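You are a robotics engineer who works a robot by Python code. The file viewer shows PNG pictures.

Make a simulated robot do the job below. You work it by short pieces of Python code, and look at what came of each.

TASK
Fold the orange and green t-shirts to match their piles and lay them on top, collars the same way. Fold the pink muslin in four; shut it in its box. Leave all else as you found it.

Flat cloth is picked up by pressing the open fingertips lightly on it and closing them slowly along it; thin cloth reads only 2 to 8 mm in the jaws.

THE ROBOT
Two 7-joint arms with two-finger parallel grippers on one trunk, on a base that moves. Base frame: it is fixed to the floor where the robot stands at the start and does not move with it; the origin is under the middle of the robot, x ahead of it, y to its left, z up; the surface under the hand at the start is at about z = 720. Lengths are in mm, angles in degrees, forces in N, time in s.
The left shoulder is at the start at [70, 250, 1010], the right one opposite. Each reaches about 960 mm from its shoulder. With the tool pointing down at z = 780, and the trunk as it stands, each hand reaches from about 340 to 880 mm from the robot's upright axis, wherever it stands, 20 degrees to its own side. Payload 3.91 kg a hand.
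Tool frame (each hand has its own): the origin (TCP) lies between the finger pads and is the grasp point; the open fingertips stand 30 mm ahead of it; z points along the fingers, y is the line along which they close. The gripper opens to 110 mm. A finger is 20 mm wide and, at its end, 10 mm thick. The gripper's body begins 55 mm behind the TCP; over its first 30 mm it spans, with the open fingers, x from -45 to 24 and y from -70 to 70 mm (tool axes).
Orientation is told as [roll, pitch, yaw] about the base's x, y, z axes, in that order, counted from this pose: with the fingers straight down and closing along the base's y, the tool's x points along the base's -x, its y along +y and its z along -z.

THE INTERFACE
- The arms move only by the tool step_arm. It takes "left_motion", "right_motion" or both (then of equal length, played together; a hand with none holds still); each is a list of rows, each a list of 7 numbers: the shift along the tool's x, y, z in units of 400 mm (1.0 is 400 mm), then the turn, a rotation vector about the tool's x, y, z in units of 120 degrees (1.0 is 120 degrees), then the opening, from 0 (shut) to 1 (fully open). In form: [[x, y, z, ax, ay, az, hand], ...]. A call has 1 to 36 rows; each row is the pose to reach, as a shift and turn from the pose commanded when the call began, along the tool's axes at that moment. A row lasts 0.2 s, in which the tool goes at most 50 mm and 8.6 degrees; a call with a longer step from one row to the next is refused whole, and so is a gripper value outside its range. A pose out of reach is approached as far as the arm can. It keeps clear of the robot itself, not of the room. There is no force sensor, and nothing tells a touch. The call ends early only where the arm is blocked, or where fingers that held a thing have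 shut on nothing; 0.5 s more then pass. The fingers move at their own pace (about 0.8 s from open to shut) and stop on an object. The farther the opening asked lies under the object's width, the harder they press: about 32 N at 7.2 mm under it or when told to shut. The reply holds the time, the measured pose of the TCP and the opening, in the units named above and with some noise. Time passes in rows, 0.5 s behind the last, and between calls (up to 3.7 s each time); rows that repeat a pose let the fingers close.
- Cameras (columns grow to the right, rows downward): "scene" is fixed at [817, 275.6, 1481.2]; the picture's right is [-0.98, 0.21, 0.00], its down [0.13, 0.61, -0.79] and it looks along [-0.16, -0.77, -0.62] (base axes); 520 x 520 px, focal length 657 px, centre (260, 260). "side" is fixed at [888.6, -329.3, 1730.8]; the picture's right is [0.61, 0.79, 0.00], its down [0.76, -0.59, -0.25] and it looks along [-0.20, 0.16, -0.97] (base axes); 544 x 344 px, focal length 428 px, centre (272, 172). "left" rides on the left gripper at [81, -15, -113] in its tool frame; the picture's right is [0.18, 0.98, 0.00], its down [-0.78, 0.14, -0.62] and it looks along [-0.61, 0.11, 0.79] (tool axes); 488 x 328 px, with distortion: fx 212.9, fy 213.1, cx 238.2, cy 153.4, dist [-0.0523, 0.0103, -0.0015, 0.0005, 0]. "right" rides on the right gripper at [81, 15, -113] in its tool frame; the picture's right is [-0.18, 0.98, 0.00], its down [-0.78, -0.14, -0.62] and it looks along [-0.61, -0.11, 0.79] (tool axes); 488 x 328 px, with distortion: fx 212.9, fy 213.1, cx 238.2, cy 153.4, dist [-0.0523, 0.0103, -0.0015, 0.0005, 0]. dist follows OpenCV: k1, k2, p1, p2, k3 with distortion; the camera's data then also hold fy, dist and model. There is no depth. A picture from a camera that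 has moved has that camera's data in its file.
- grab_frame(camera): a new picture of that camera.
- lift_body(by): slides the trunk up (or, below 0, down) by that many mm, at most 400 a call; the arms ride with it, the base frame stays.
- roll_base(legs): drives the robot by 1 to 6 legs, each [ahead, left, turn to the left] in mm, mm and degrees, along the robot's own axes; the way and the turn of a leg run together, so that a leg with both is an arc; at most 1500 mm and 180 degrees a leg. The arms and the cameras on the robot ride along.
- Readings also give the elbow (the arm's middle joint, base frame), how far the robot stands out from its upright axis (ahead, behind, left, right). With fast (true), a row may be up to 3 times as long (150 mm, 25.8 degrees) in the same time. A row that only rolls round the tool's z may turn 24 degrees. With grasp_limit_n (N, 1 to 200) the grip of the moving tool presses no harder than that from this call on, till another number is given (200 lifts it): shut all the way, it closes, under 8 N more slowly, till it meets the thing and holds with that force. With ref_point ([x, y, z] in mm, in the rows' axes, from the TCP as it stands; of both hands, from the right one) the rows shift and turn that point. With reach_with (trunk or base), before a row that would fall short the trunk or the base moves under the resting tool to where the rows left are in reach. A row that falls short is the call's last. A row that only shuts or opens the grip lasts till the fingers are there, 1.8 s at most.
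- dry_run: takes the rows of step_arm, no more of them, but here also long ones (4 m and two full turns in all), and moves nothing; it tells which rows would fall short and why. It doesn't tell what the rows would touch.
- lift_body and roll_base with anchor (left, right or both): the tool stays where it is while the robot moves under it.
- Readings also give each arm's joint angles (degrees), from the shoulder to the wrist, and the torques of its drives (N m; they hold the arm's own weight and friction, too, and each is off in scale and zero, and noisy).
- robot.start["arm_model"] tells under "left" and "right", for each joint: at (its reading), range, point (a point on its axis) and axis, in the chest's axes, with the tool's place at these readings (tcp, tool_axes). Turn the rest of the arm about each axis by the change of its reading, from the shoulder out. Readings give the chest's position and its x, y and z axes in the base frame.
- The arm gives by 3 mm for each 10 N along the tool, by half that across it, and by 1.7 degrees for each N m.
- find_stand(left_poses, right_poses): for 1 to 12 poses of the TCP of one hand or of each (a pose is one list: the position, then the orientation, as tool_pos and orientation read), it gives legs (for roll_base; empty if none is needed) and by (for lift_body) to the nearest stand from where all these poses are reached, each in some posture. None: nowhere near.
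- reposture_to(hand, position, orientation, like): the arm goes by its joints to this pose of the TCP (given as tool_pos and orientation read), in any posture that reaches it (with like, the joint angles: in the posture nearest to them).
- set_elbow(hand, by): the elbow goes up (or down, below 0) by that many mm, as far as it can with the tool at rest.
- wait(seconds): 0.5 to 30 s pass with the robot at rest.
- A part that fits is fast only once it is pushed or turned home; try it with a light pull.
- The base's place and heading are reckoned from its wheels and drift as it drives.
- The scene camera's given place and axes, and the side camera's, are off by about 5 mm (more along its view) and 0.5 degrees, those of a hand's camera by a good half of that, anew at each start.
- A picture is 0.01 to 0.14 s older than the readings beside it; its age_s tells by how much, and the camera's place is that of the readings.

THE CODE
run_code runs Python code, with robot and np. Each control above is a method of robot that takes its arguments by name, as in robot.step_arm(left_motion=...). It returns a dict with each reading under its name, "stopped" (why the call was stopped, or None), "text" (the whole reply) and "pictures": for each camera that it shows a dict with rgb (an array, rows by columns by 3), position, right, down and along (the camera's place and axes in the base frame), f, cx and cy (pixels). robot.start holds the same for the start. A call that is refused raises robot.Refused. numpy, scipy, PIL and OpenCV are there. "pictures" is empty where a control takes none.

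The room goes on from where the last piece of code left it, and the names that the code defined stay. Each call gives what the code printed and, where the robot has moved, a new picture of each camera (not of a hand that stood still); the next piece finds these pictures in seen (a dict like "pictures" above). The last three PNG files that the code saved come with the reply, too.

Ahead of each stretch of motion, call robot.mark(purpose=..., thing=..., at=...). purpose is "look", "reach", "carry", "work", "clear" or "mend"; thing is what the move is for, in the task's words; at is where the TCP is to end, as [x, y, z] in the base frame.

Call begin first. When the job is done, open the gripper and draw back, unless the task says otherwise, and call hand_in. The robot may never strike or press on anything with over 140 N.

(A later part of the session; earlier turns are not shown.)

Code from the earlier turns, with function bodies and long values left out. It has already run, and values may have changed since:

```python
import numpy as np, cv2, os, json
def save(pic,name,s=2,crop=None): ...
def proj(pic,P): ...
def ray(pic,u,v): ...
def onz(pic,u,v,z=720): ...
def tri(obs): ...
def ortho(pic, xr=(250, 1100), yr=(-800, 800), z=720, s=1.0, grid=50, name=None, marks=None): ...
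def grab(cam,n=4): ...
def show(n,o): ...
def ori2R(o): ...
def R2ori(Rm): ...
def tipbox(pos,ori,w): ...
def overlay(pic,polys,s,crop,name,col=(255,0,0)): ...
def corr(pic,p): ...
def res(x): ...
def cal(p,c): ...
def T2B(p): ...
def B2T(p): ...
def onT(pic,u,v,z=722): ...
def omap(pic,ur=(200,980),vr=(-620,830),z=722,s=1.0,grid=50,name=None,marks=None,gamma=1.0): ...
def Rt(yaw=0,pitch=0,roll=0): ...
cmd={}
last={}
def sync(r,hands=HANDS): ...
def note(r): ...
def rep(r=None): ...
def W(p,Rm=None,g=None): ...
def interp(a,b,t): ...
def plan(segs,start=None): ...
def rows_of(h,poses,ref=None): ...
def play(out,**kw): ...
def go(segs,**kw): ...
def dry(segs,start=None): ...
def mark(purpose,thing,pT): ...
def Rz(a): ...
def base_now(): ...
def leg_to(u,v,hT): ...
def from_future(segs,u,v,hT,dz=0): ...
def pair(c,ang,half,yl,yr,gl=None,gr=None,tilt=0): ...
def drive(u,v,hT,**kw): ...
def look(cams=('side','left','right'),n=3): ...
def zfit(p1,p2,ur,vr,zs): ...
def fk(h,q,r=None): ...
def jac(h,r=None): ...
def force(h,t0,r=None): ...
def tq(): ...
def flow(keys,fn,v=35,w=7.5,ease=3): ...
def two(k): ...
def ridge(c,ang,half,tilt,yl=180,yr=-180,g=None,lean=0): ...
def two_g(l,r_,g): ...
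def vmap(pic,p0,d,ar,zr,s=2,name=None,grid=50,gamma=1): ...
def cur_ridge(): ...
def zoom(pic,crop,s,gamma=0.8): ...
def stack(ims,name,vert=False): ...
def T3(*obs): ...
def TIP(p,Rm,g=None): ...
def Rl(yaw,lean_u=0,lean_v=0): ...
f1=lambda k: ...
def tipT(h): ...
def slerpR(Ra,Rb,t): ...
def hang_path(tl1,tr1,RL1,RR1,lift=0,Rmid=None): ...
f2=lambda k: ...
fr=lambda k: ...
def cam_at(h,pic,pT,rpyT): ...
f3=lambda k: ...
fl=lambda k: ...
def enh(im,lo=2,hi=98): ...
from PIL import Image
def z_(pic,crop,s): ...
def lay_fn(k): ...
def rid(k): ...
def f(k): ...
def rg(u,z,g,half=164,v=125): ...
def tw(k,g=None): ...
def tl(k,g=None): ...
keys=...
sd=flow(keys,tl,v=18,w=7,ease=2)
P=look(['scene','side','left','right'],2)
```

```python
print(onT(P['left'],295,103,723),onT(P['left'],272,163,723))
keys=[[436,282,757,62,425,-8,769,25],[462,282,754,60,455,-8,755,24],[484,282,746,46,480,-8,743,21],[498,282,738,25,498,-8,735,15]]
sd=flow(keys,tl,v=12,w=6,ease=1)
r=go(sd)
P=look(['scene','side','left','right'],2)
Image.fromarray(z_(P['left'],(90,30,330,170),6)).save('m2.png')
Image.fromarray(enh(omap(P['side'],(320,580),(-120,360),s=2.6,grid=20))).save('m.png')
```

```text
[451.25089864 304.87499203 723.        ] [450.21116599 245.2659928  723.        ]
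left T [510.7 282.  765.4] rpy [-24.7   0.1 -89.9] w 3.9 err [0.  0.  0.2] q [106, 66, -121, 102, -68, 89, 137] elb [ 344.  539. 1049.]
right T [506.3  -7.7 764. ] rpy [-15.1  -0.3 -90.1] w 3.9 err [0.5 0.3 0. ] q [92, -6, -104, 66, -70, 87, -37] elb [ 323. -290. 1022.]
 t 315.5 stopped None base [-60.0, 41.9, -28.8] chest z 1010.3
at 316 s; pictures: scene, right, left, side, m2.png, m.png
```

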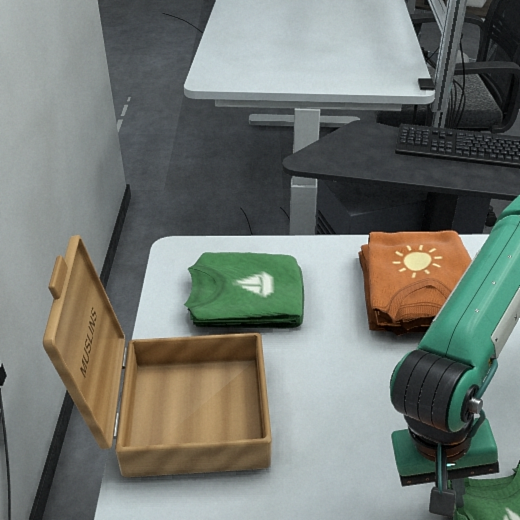

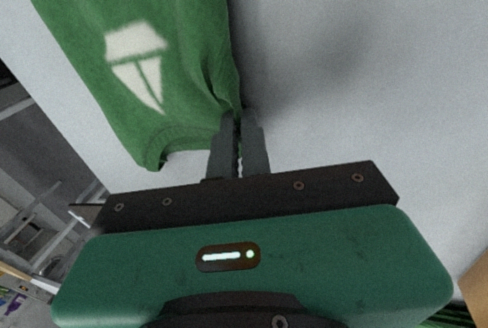

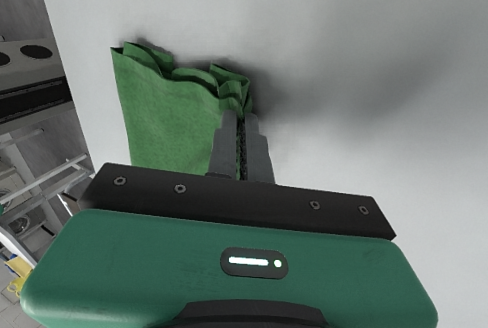

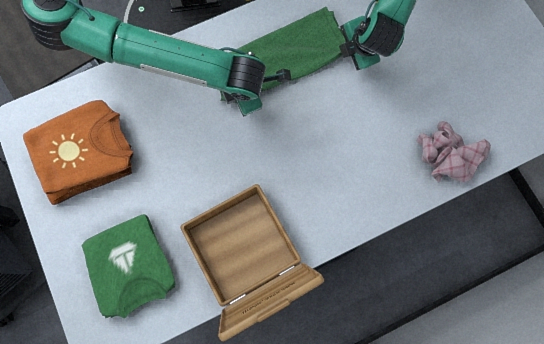

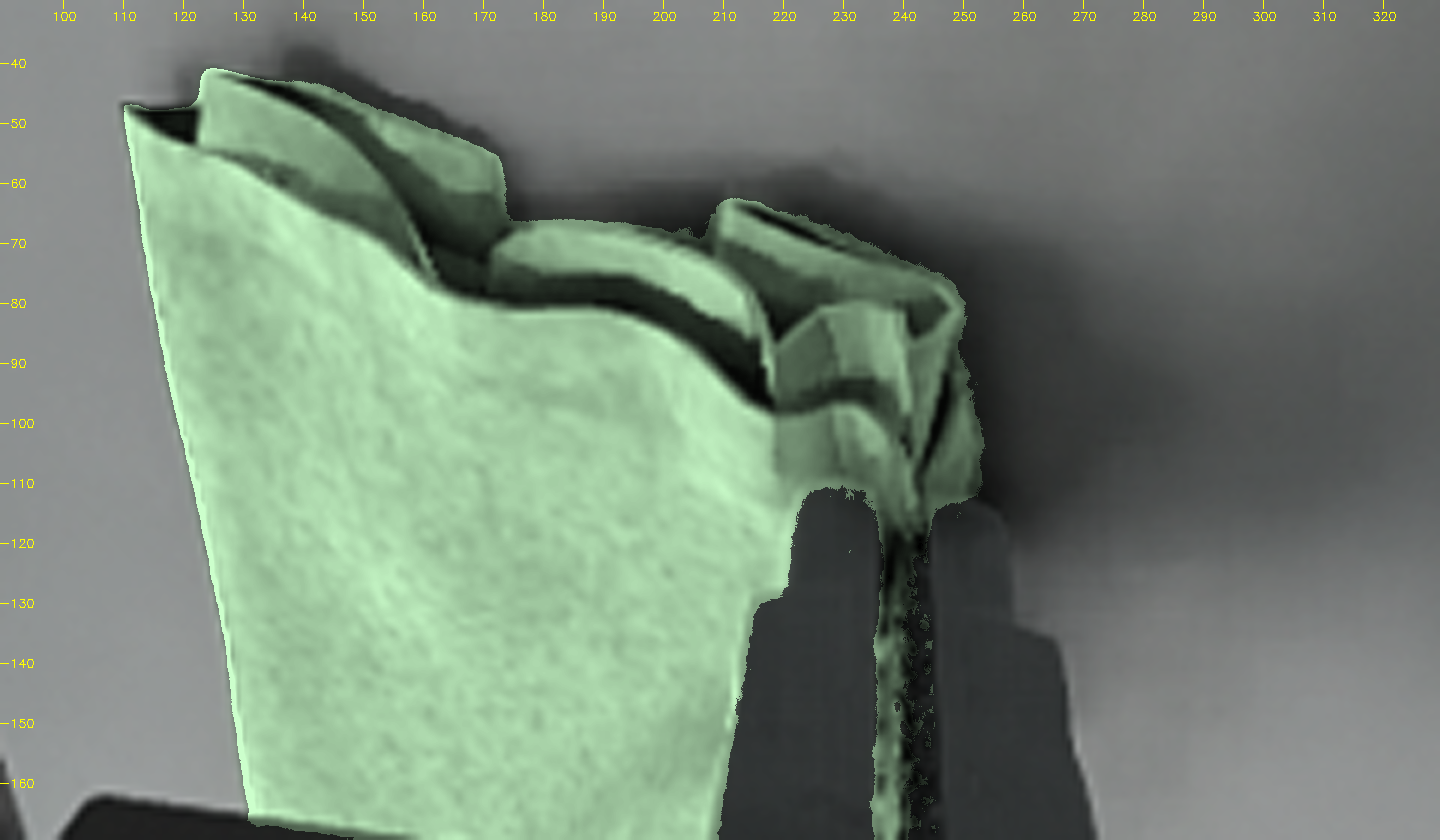

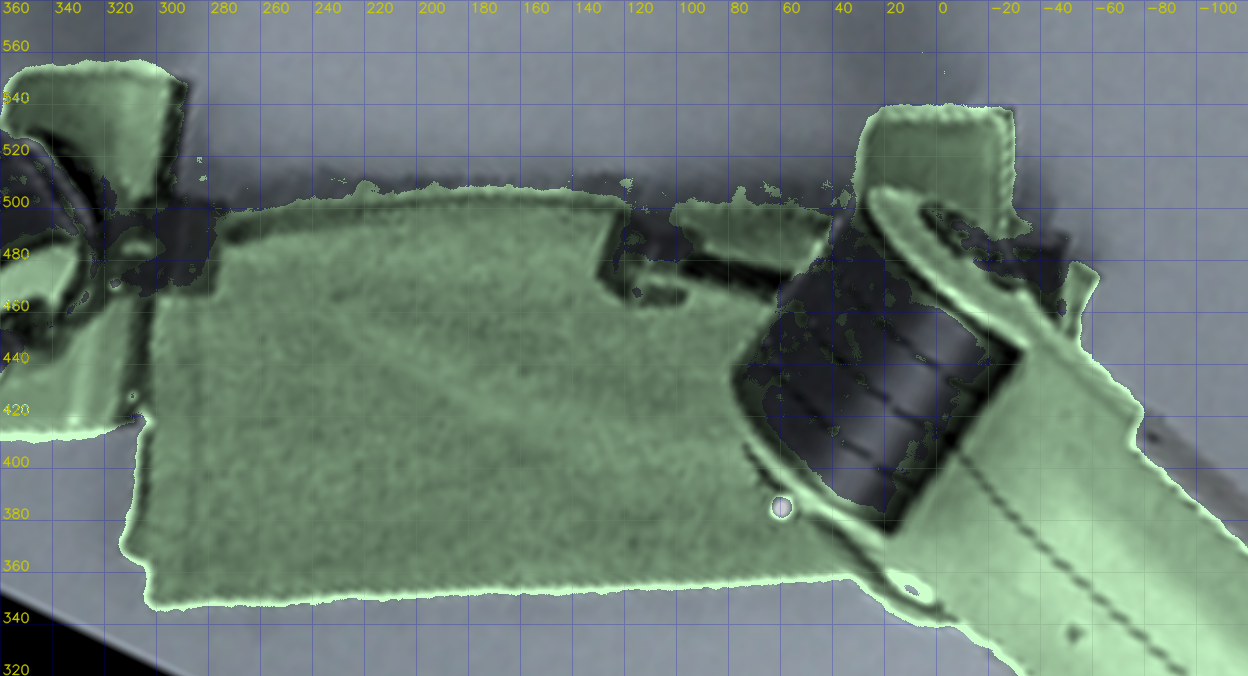

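```python
mark('clear','green t-shirt',[525,137,820])
segs=[tl([504,282,738,22,504,-8,735,13],16)|{'n':2},tl([510,282,739,18,510,-8,736,11],26)|{'n':2},tl([515,283,746,15,515,-9,743,9],32)|{'n':1},tl([518,284,765,10,518,-10,762,6],38)|{'n':2},tl([505,286,815,0,490,-14,815,0],46)|{'n':2}]
r=go(segs)
P=look(['scene','side','left','right'],3)
Image.fromarray(enh(omap(P['side'],(320,580),(-120,360),s=2.6,grid=20))).save('m.png')
a=omap(P['left'],(330,560),(200,350),s=3.5,grid=20,z=726); b=omap(P['right'],(330,560),(-90,100),s=3.5,grid=20,z=728)
Image.fromarray(np.hstack([enh(a),enh(b)])).save('m2.png')
```

```text
left T [504.2 285.7 845.9] rpy [  0.   -0.3 -90. ] w 46.0 err [-0.8 -0.3  0.9] q [119, 77, -118, 118, -84, 87, 147] elb [ 283.  586. 1054.]
right T [490.  -14.  845.3] rpy [  0.    0.1 -90. ] w 46.0 err [ 0.  -0.   0.3] q [102, 1, -101, 84, -77, 81, -26] elb [ 305. -335. 1091.]
 t 318.4 stopped None base [-60.0, 41.9, -28.8] chest z 1009.3
at 318 s; pictures: scene, right, left, side, m.png, m2.png
```

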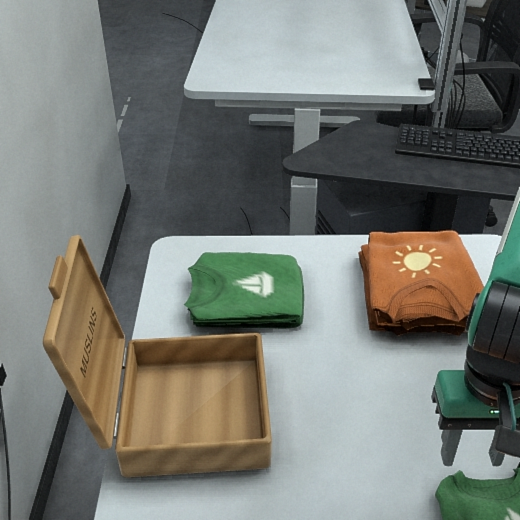

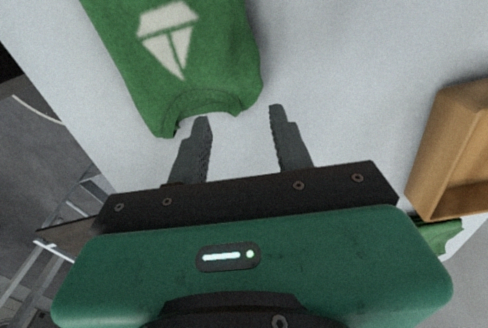

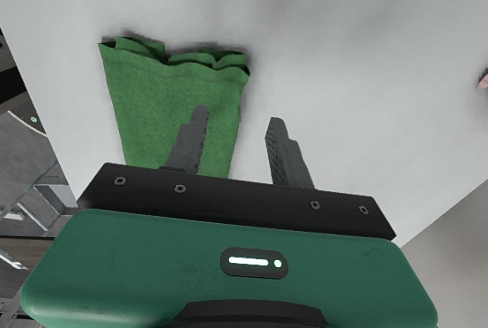

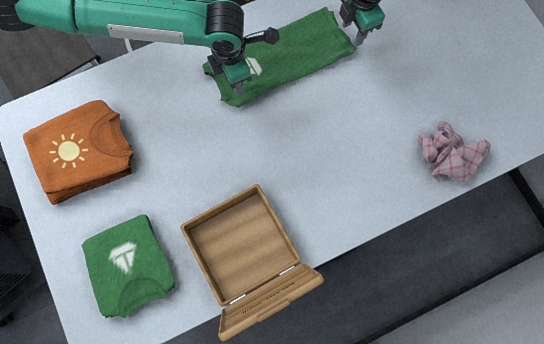

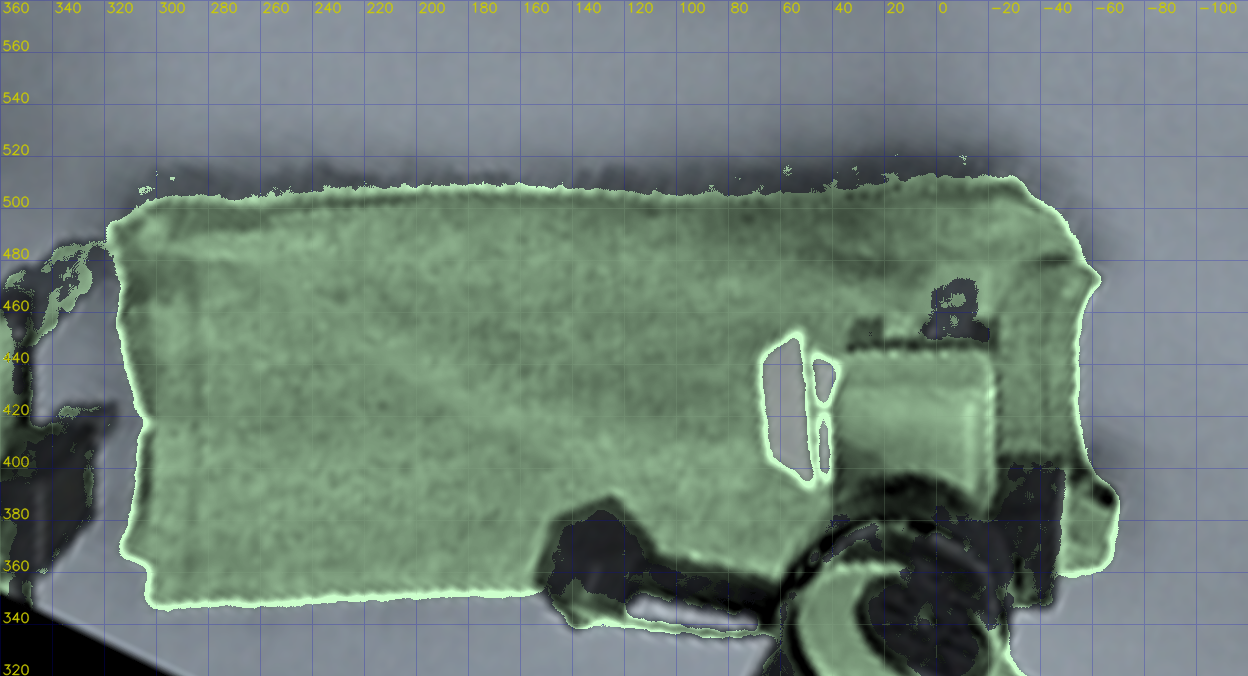

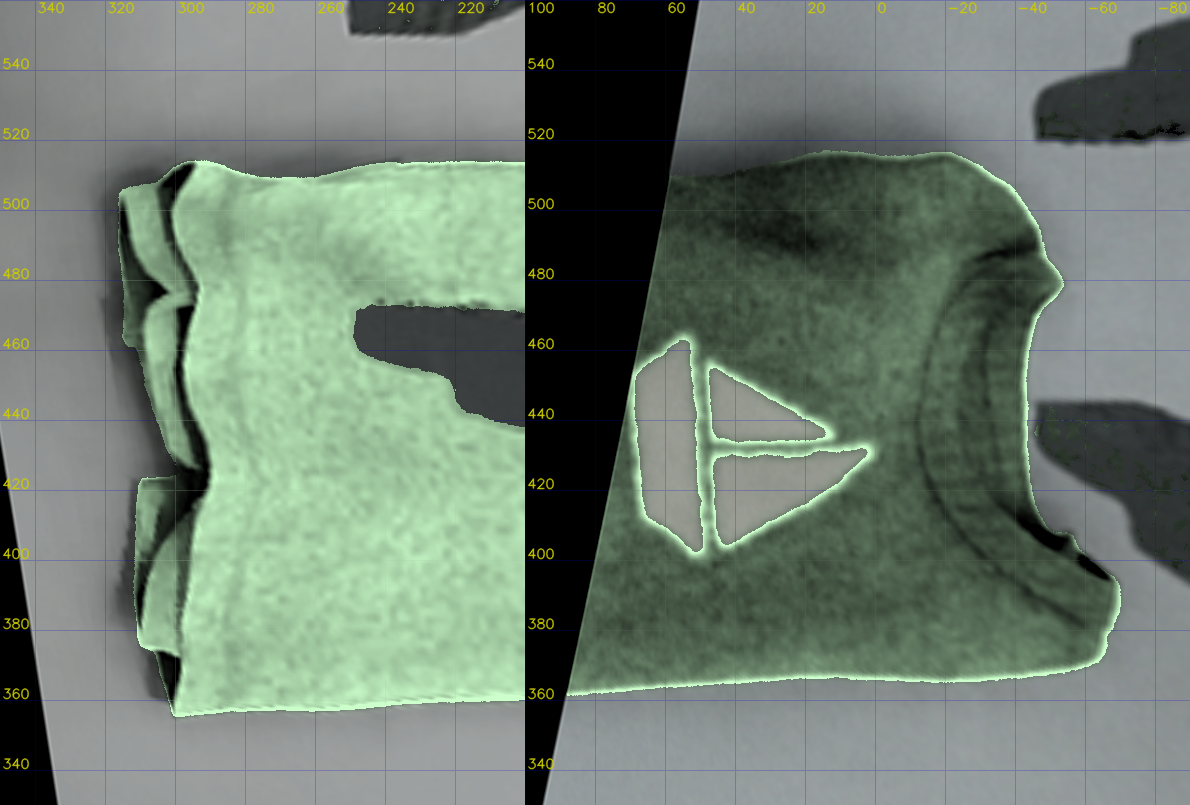

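```python
def rf(k,g=None):
    u,v,z,ang,half,tilt,lean=k
    return ridge([u,v,z],ang,half,tilt,180,-180,g,lean)
CM=[437,131]; AM=-1.0
tg=rf([*CM,745,AM,31,26,0],52)
RL0,RR0=cmd['left'][1],cmd['right'][1]
tl0,tr0=tipT('left'),tipT('right')
tl1=B2T(tg['left'][0]+30*tg['left'][1][:,2]); tr1=B2T(tg['right'][0]+30*tg['right'][1][:,2])
def fa(k):
    t=k[0]; s=min(1,t*1.15)
    return {'left':TIP(k[1:4],slerpR(RL0,tg['left'][1],s),52),'right':TIP(k[4:7],slerpR(RR0,tg['right'][1],s),52)}
sa=flow([[0,*tl0,*tr0],[0.6,510,190,805,395,70,805],[0.87,478,138,772,398,125,772],[1,*tl1,*tr1]],fa,v=28,w=8)
sa+=[rf([*CM,723.5,AM,31,26,0],52)|{'v':9}]
r=dry(sa)
H2=[713,-393,985,89,31,26,-38]
sl=flow([[*CM,723.5,AM,31,26,0],[438,131,770,AM,31,26,0],[455,115,930,8,31,26,0],[560,-80,990,55,31,26,-15],H2],rf,v=32,w=6)
r=dry(sa+sl)
lay=[[890,-411,985,90,31,26,-38],[890,-411,908,90,31,26,-38],[864,-411,895,90,31,26,-38],[814,-411,870,90,31,26,-34],[765,-411,829,90,31,26,-28],[723,-411,790,90,31,26,-20],[692,-411,770,90,31,26,-15]]
sd=flow(lay,rf,v=22)
r=dry(sa+sl+from_future(sd,110,10,-16))
print(last.keys() if isinstance(last,dict) else type(last))
print(r['text'][:200]); print(robot.start.keys())
```

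```text
19 rows: every row is in reach
49 rows: every row is in reach
67 rows: every row is in reach
dict_keys(['stopped', 'text', 'clock', 'left_tool_pos', 'left_orientation', 'left_width', 'left_joint angles', 'left_joint torques', 'left_elbow', 'right_tool_pos', 'right_orientation', 'right_width', 'right_joint angles', 'right_joint torques', 'right_elbow', 'trunk travel left (down, up)', 'robot x, y, heading', 'stands out', 'chest position', 'chest axes', 'arm_model', "left joints allow a turn about the tool's z of", "right joints allow a turn about the tool's z of"])
every row is in reach
dict_keys(['stopped', 'text', 'clock', 'left_tool_pos', 'left_orientation', 'left_width', 'left_joint angles', 'left_joint torques', 'left_elbow', 'right_tool_pos', 'right_orientation', 'right_width', 'right_joint angles', 'right_joint torques', 'right_elbow', 'trunk travel left (down, up)', 'robot x, y, heading', 'stands out', 'chest position', 'chest axes', 'pictures', 'arm_model'])
at 318 s; pictures: scene, side
```

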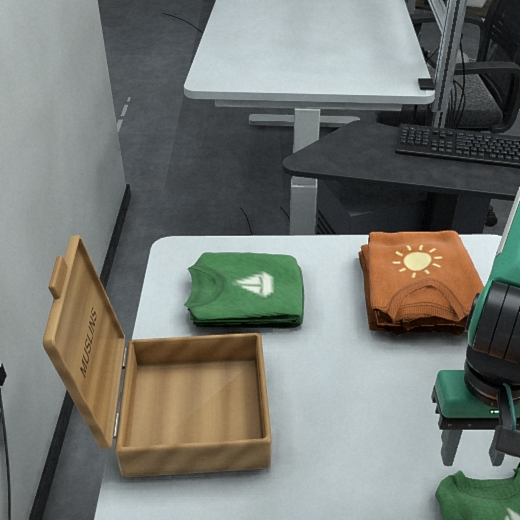

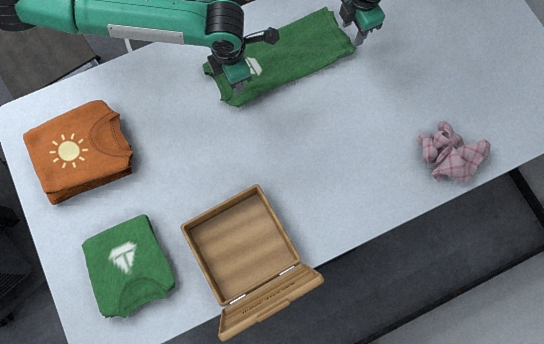

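```python
AM=1.0
tg=rf([*CM,745,AM,31,26,0],52)
tl1=B2T(tg['left'][0]+30*tg['left'][1][:,2]); tr1=B2T(tg['right'][0]+30*tg['right'][1][:,2])
sa=flow([[0,*tl0,*tr0],[0.6,510,190,805,395,70,805],[0.87,478,138,772,398,125,772],[1,*tl1,*tr1]],fa,v=28,w=8)
sa+=[rf([*CM,724,AM,31,26,0],52)|{'v':9}]
mark('reach','green t-shirt mid-line',[437,131,751])
r=go(sa)
Pa=look(['left','right'],2)
print(last['stands out'],last['chest position'])
Image.fromarray(np.hstack([Pa['left']['rgb'],Pa['right']['rgb']])).resize((1952,656)).save('m.png')
```

```text
left T [480.5 131.4 754.8] rpy [-1.000e-01 -2.600e+01 -1.787e+02] w 52.0 err [-0.7 -0.4  3.8] q [99, 51, -114, 104, -64, 82, 65] elb [ 415.  453. 1040.]
right T [393.1 130.5 755.2] rpy [ 1.00e-01  2.63e+01 -1.79e+02] w 51.8 err [0.2 0.2 4.2] q [103, -18, -111, 99, -109, 69, 106] elb [ 318. -205. 1087.]
 t 322.7 stopped None base [-60.0, 41.9, -28.8] chest z 1007.9
[640.0, 290.0, 630.0, 320.0] [-56.3, 41.3, 1007.9]
at 323 s; pictures: scene, right, left, side, m.png
```

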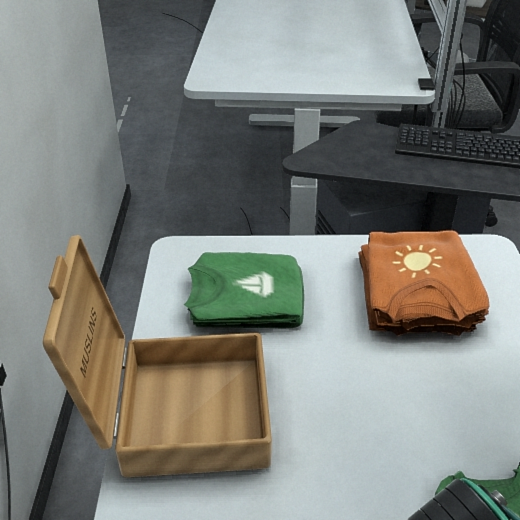

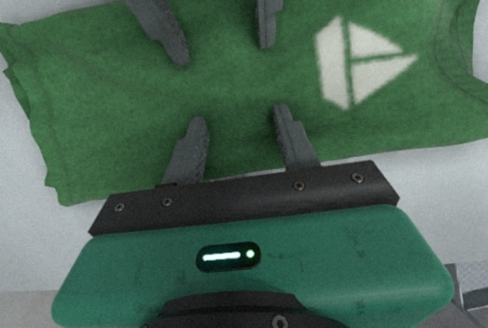

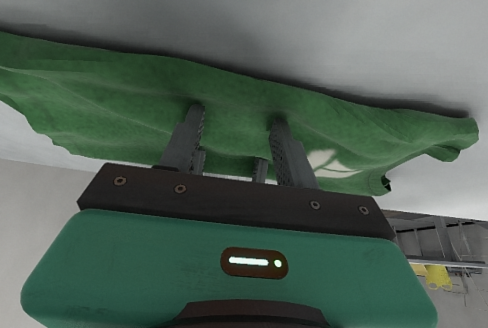

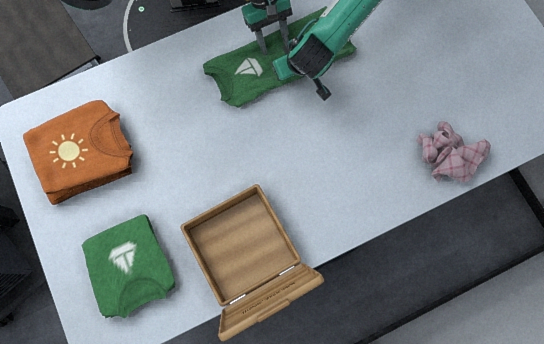

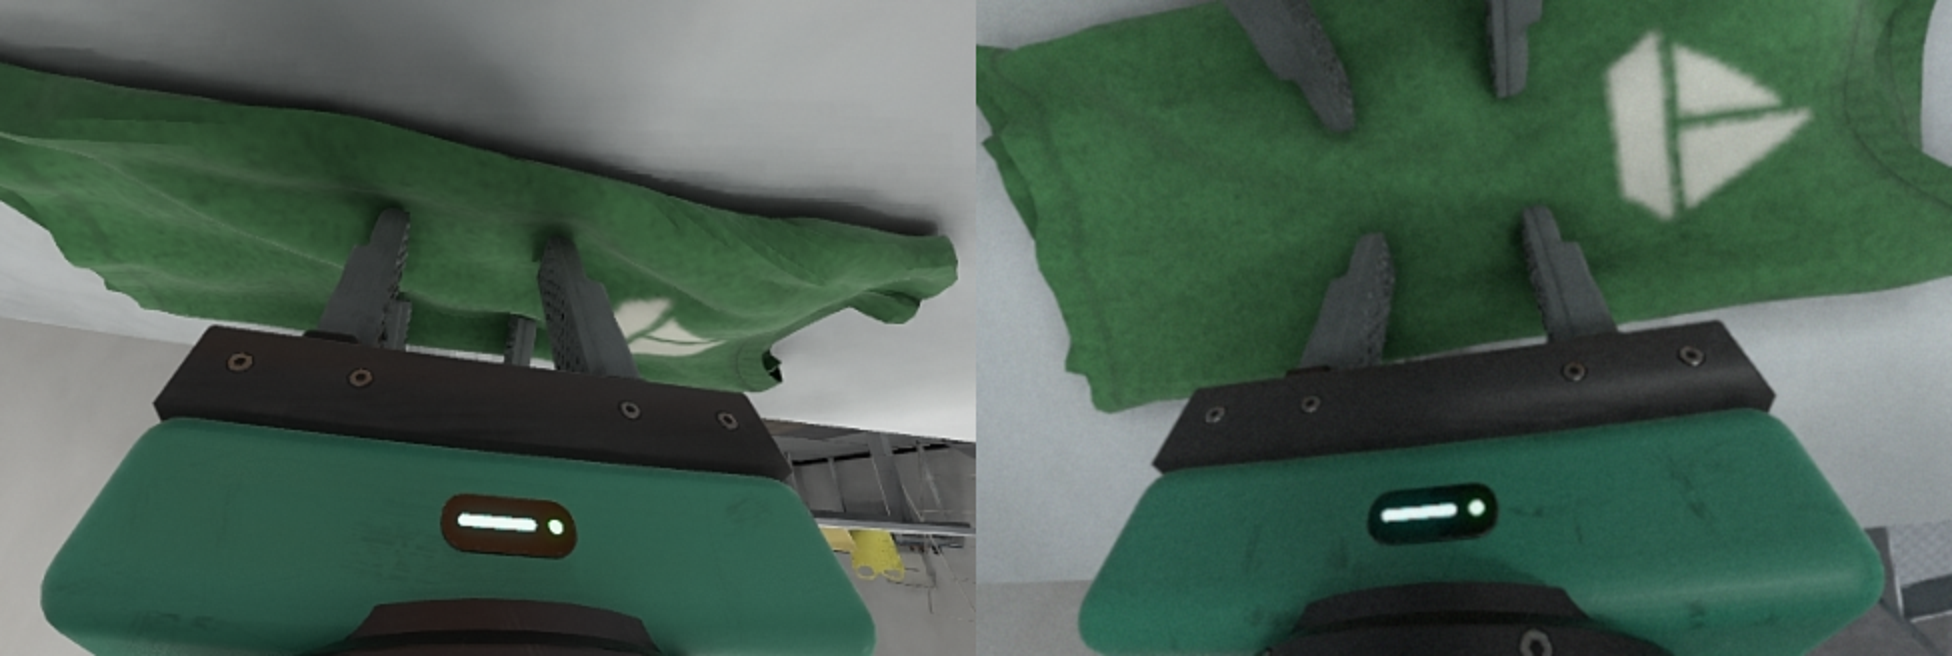

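```python
r=go([{'left':(None,None,0),'right':(None,None,0),'n':10},{'left':(None,None,0),'right':(None,None,0),'n':2}])
P=look(['side','left','right'],3)
Image.fromarray(np.hstack([P['left']['rgb'],P['right']['rgb']])).resize((1952,656)).save('m.png')
im=((cv2.resize(P['side']['rgb'][0:70,90:250],None,fx=9,fy=9,interpolation=cv2.INTER_CUBIC)/255.)**0.55*255).astype(np.uint8)
Image.fromarray(im).save('m2.png')
for z in (150,200,250,300,350):
    pts=[onT(P['side'],*p,z) for p in [(128,2),(124.5,25),(130,50)]]
    print(z,[round(float(np.hypot(p[0]+67,p[1]-28))) for p in pts], onT(P['side'],190,9,z).round())
```

```text
left T [480.9 130.7 754.6] rpy [   0.2  -26.2 -178.9] w 6.2 err [-0.2 -1.   3.6] q [98, 51, -114, 104, -64, 82, 64] elb [ 415.  453. 1040.]
right T [392.6 130.7 755.3] rpy [ 1.000e-01  2.620e+01 -1.791e+02] w 6.4 err [-0.2  0.5  4.3] q [103, -18, -111, 99, -109, 69, 106] elb [ 319. -205. 1086.]
 t 331.1 stopped None base [-60.0, 41.9, -28.8] chest z 1007.7
150 [372, 339, 303] [-223.   33.  150.]
200 [338, 314, 292] [-187.   28.  200.]
250 [306, 293, 284] [-150.   22.  250.]
300 [277, 275, 280] [-113.   17.  300.]
350 [251, 262, 280] [-76.  12. 350.]
at 331 s; pictures: scene, right, left, side, m.png, m2.png
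```

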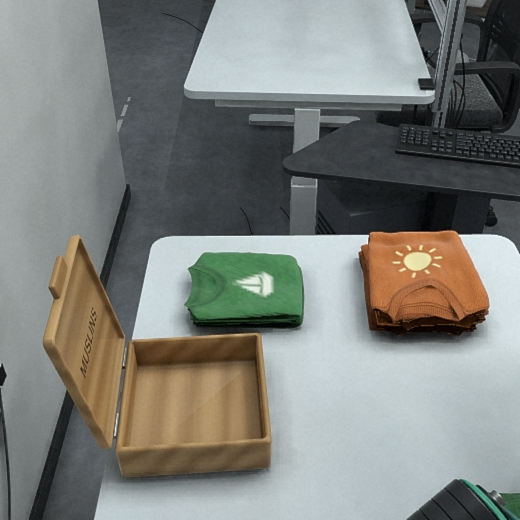

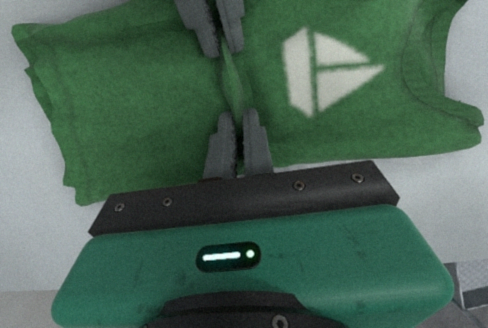

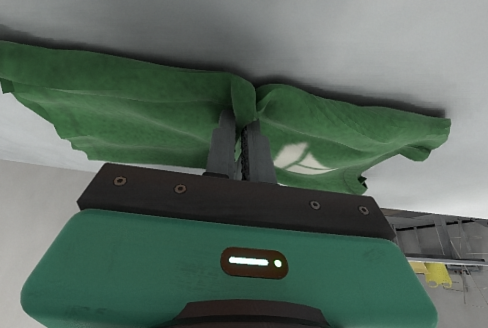

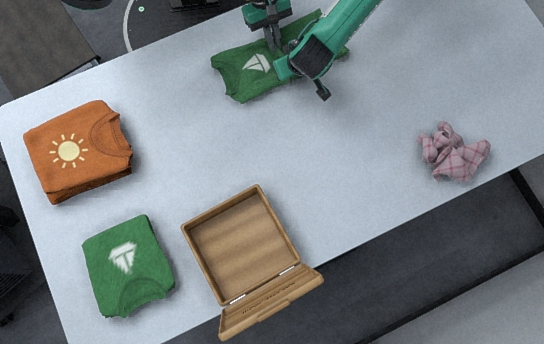

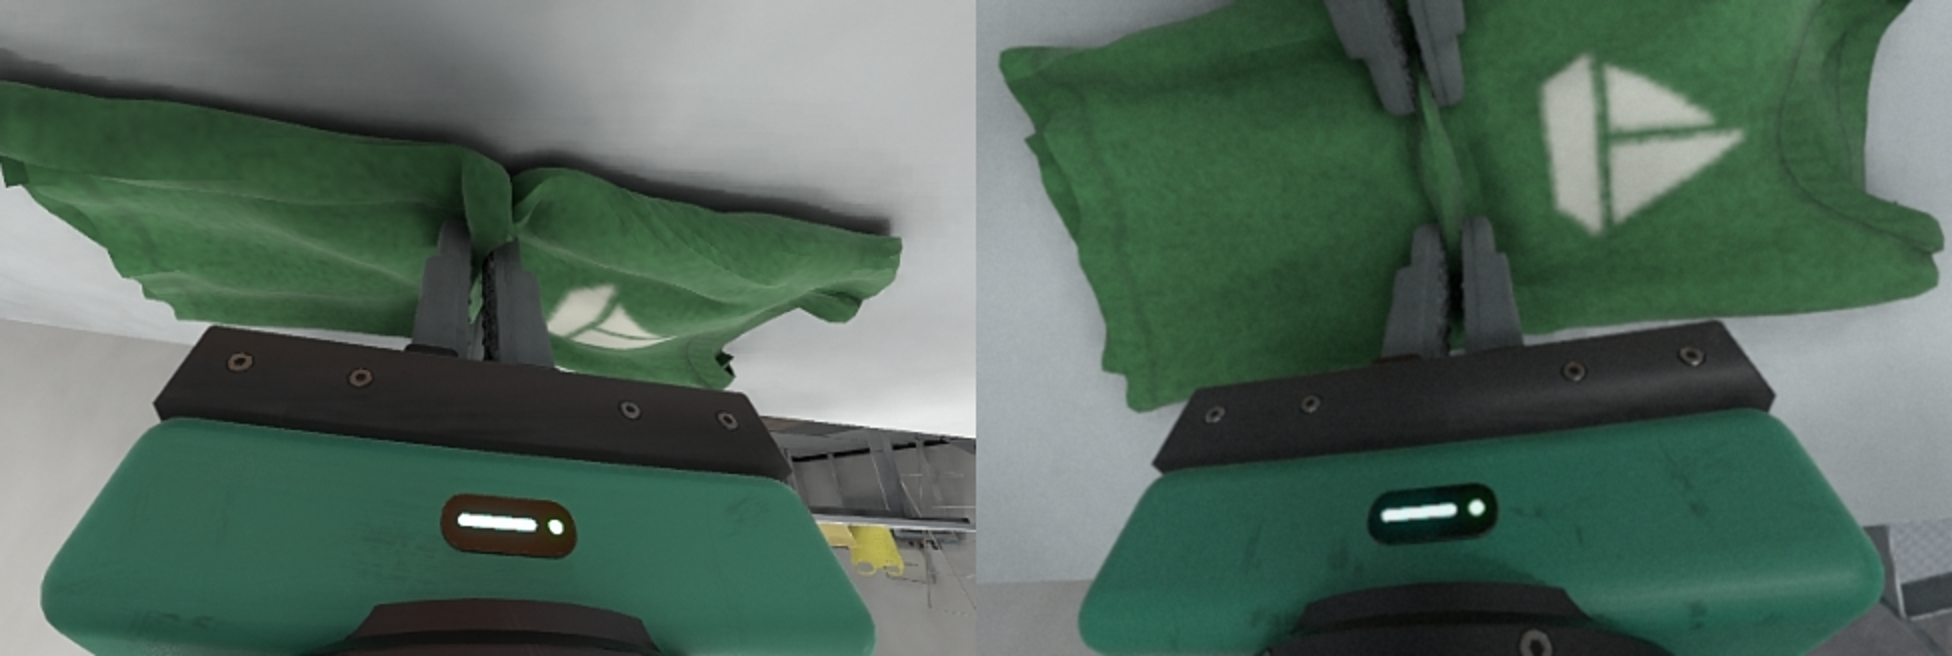

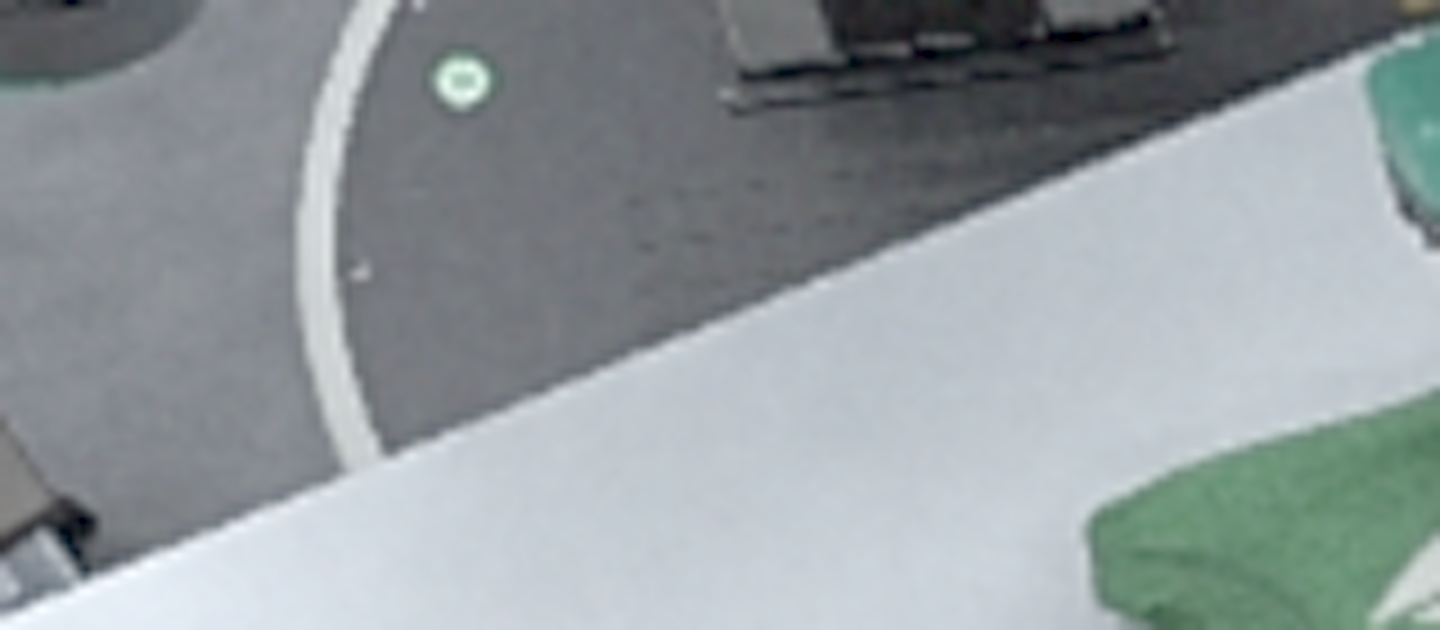

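```python
H2=[713,-393,985,89,31,26,-38]
sl=flow([[*CM,724,AM,31,26,0],[438,131,770,AM,31,26,0],[452,118,930,8,31,26,0],[560,-80,992,55,31,26,-15],H2],rf,v=30,w=5.5)
mark('carry','green t-shirt to its pile',[700,-393,1010])
r=go(sl)
P=look(['scene','side','left','right'],3)
Image.fromarray(np.hstack([P['left']['rgb'],P['right']['rgb']])).resize((1952,656)).save('m.png')
Image.fromarray(P['scene']['rgb'][0:400,100:500]).resize((1200,1200),Image.BICUBIC).save('s1.png')
```

```text
left T [ 696.1 -352.5 1007.1] rpy [  41.1  -20.6 -107.7] w 5.3 err [-1.1 -3.9  0.9] q [112, -10, -118, 40, -73, 46, 150] elb [ 396.   54. 1148.]
right T [ 695.4 -438.7 1006.2] rpy [ 41.2  20.4 -74.2] w 4.8 err [-0.2 -1.8 -0. ] q [95, 27, -74, 44, -73, 70, -100] elb [ 227. -495. 1046.]
 t 338.0 stopped None base [-60.0, 41.9, -28.8] chest z 1008.4
at 339 s; pictures: scene, right, left, side, m.png, s1.png
```

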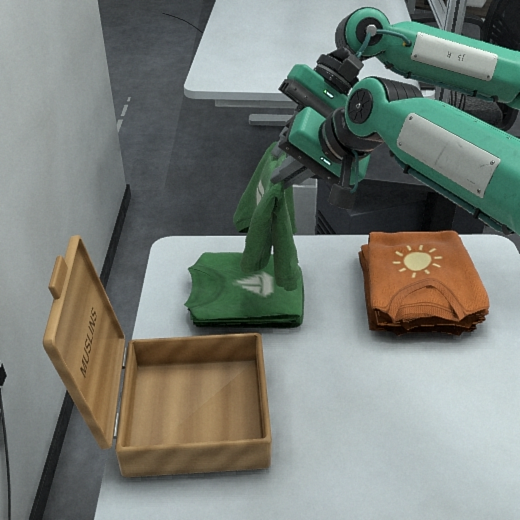

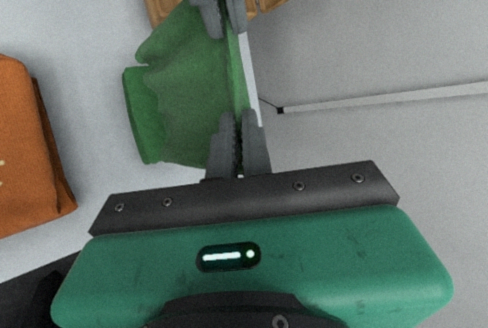

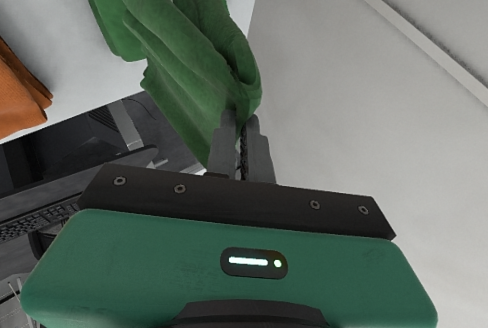

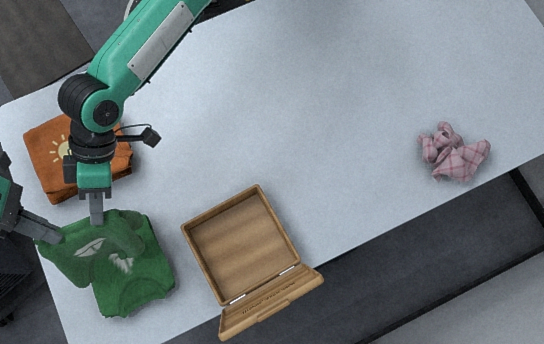

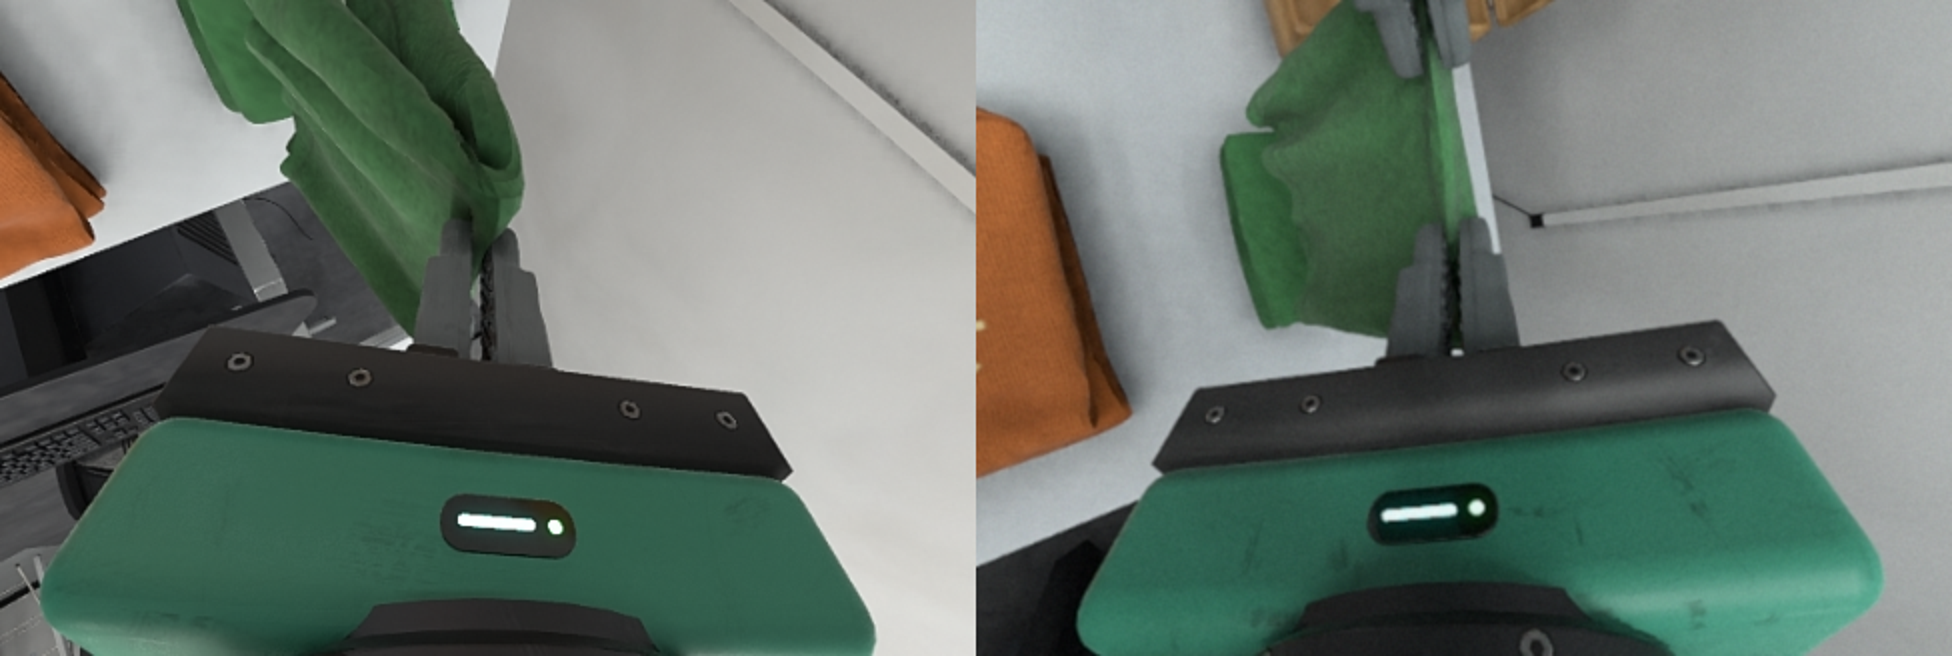

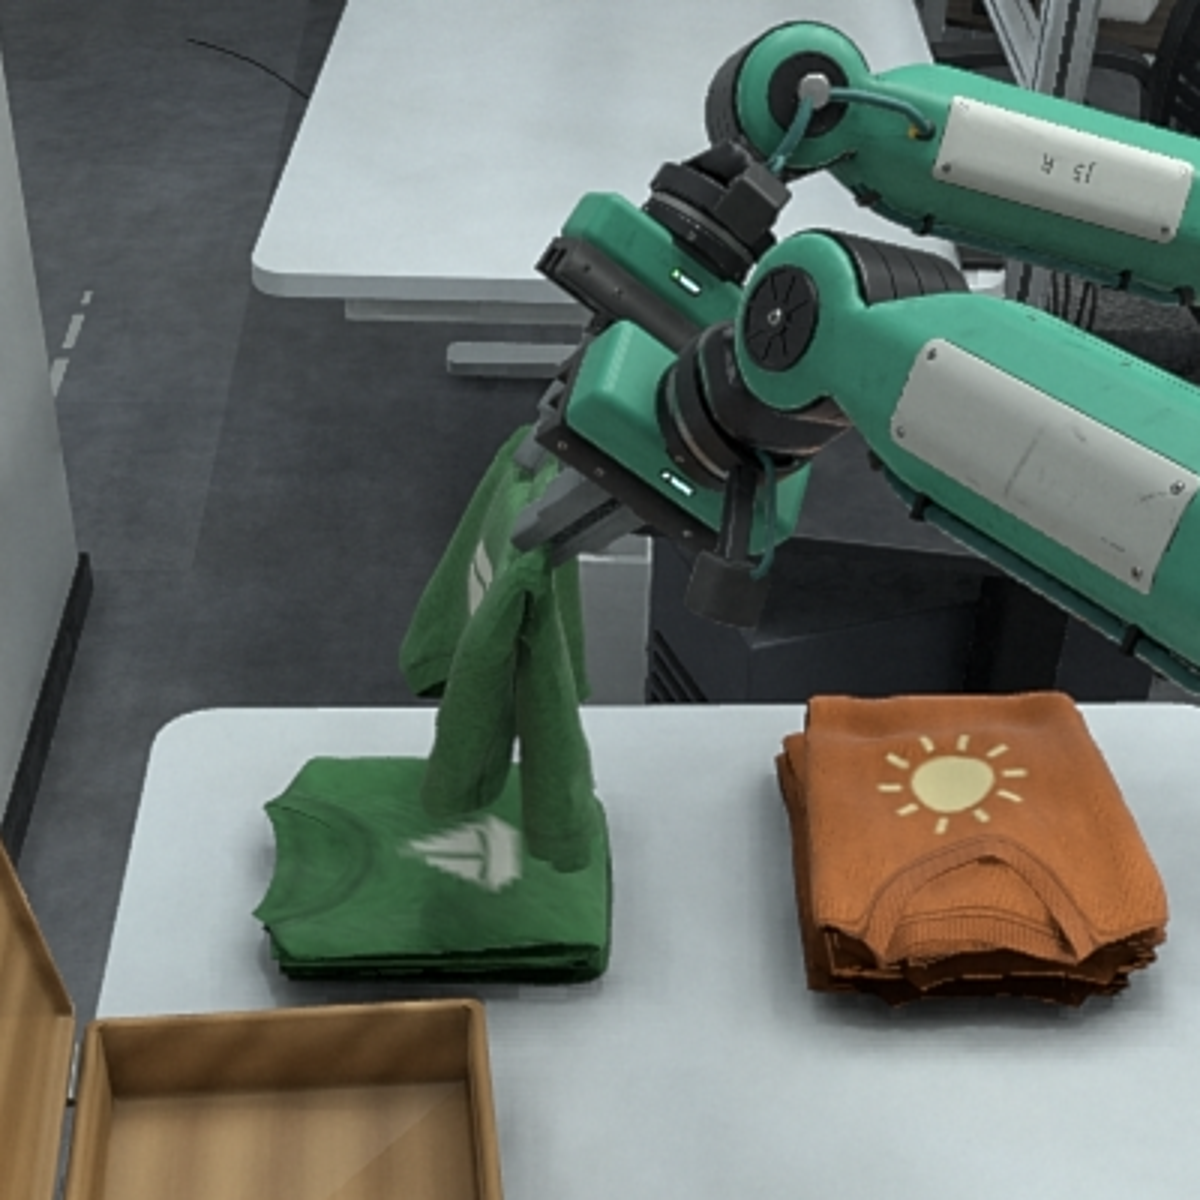

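```python
Image.fromarray(enh(cv2.resize(P['side']['rgb'][180:330,10:200],None,fx=7,fy=7,interpolation=cv2.INTER_CUBIC))).save('s1.png')
Image.fromarray(z_(P['scene'],(215,130,315,305),7)).save('m2.png')
Image.fromarray(enh(vmap(P['side'],[730,0],[0,1],(-530,-260),(740,1040),s=3))).save('m.png')
```

```text
at 339 s; pictures: s1.png, m2.png, m.png
```

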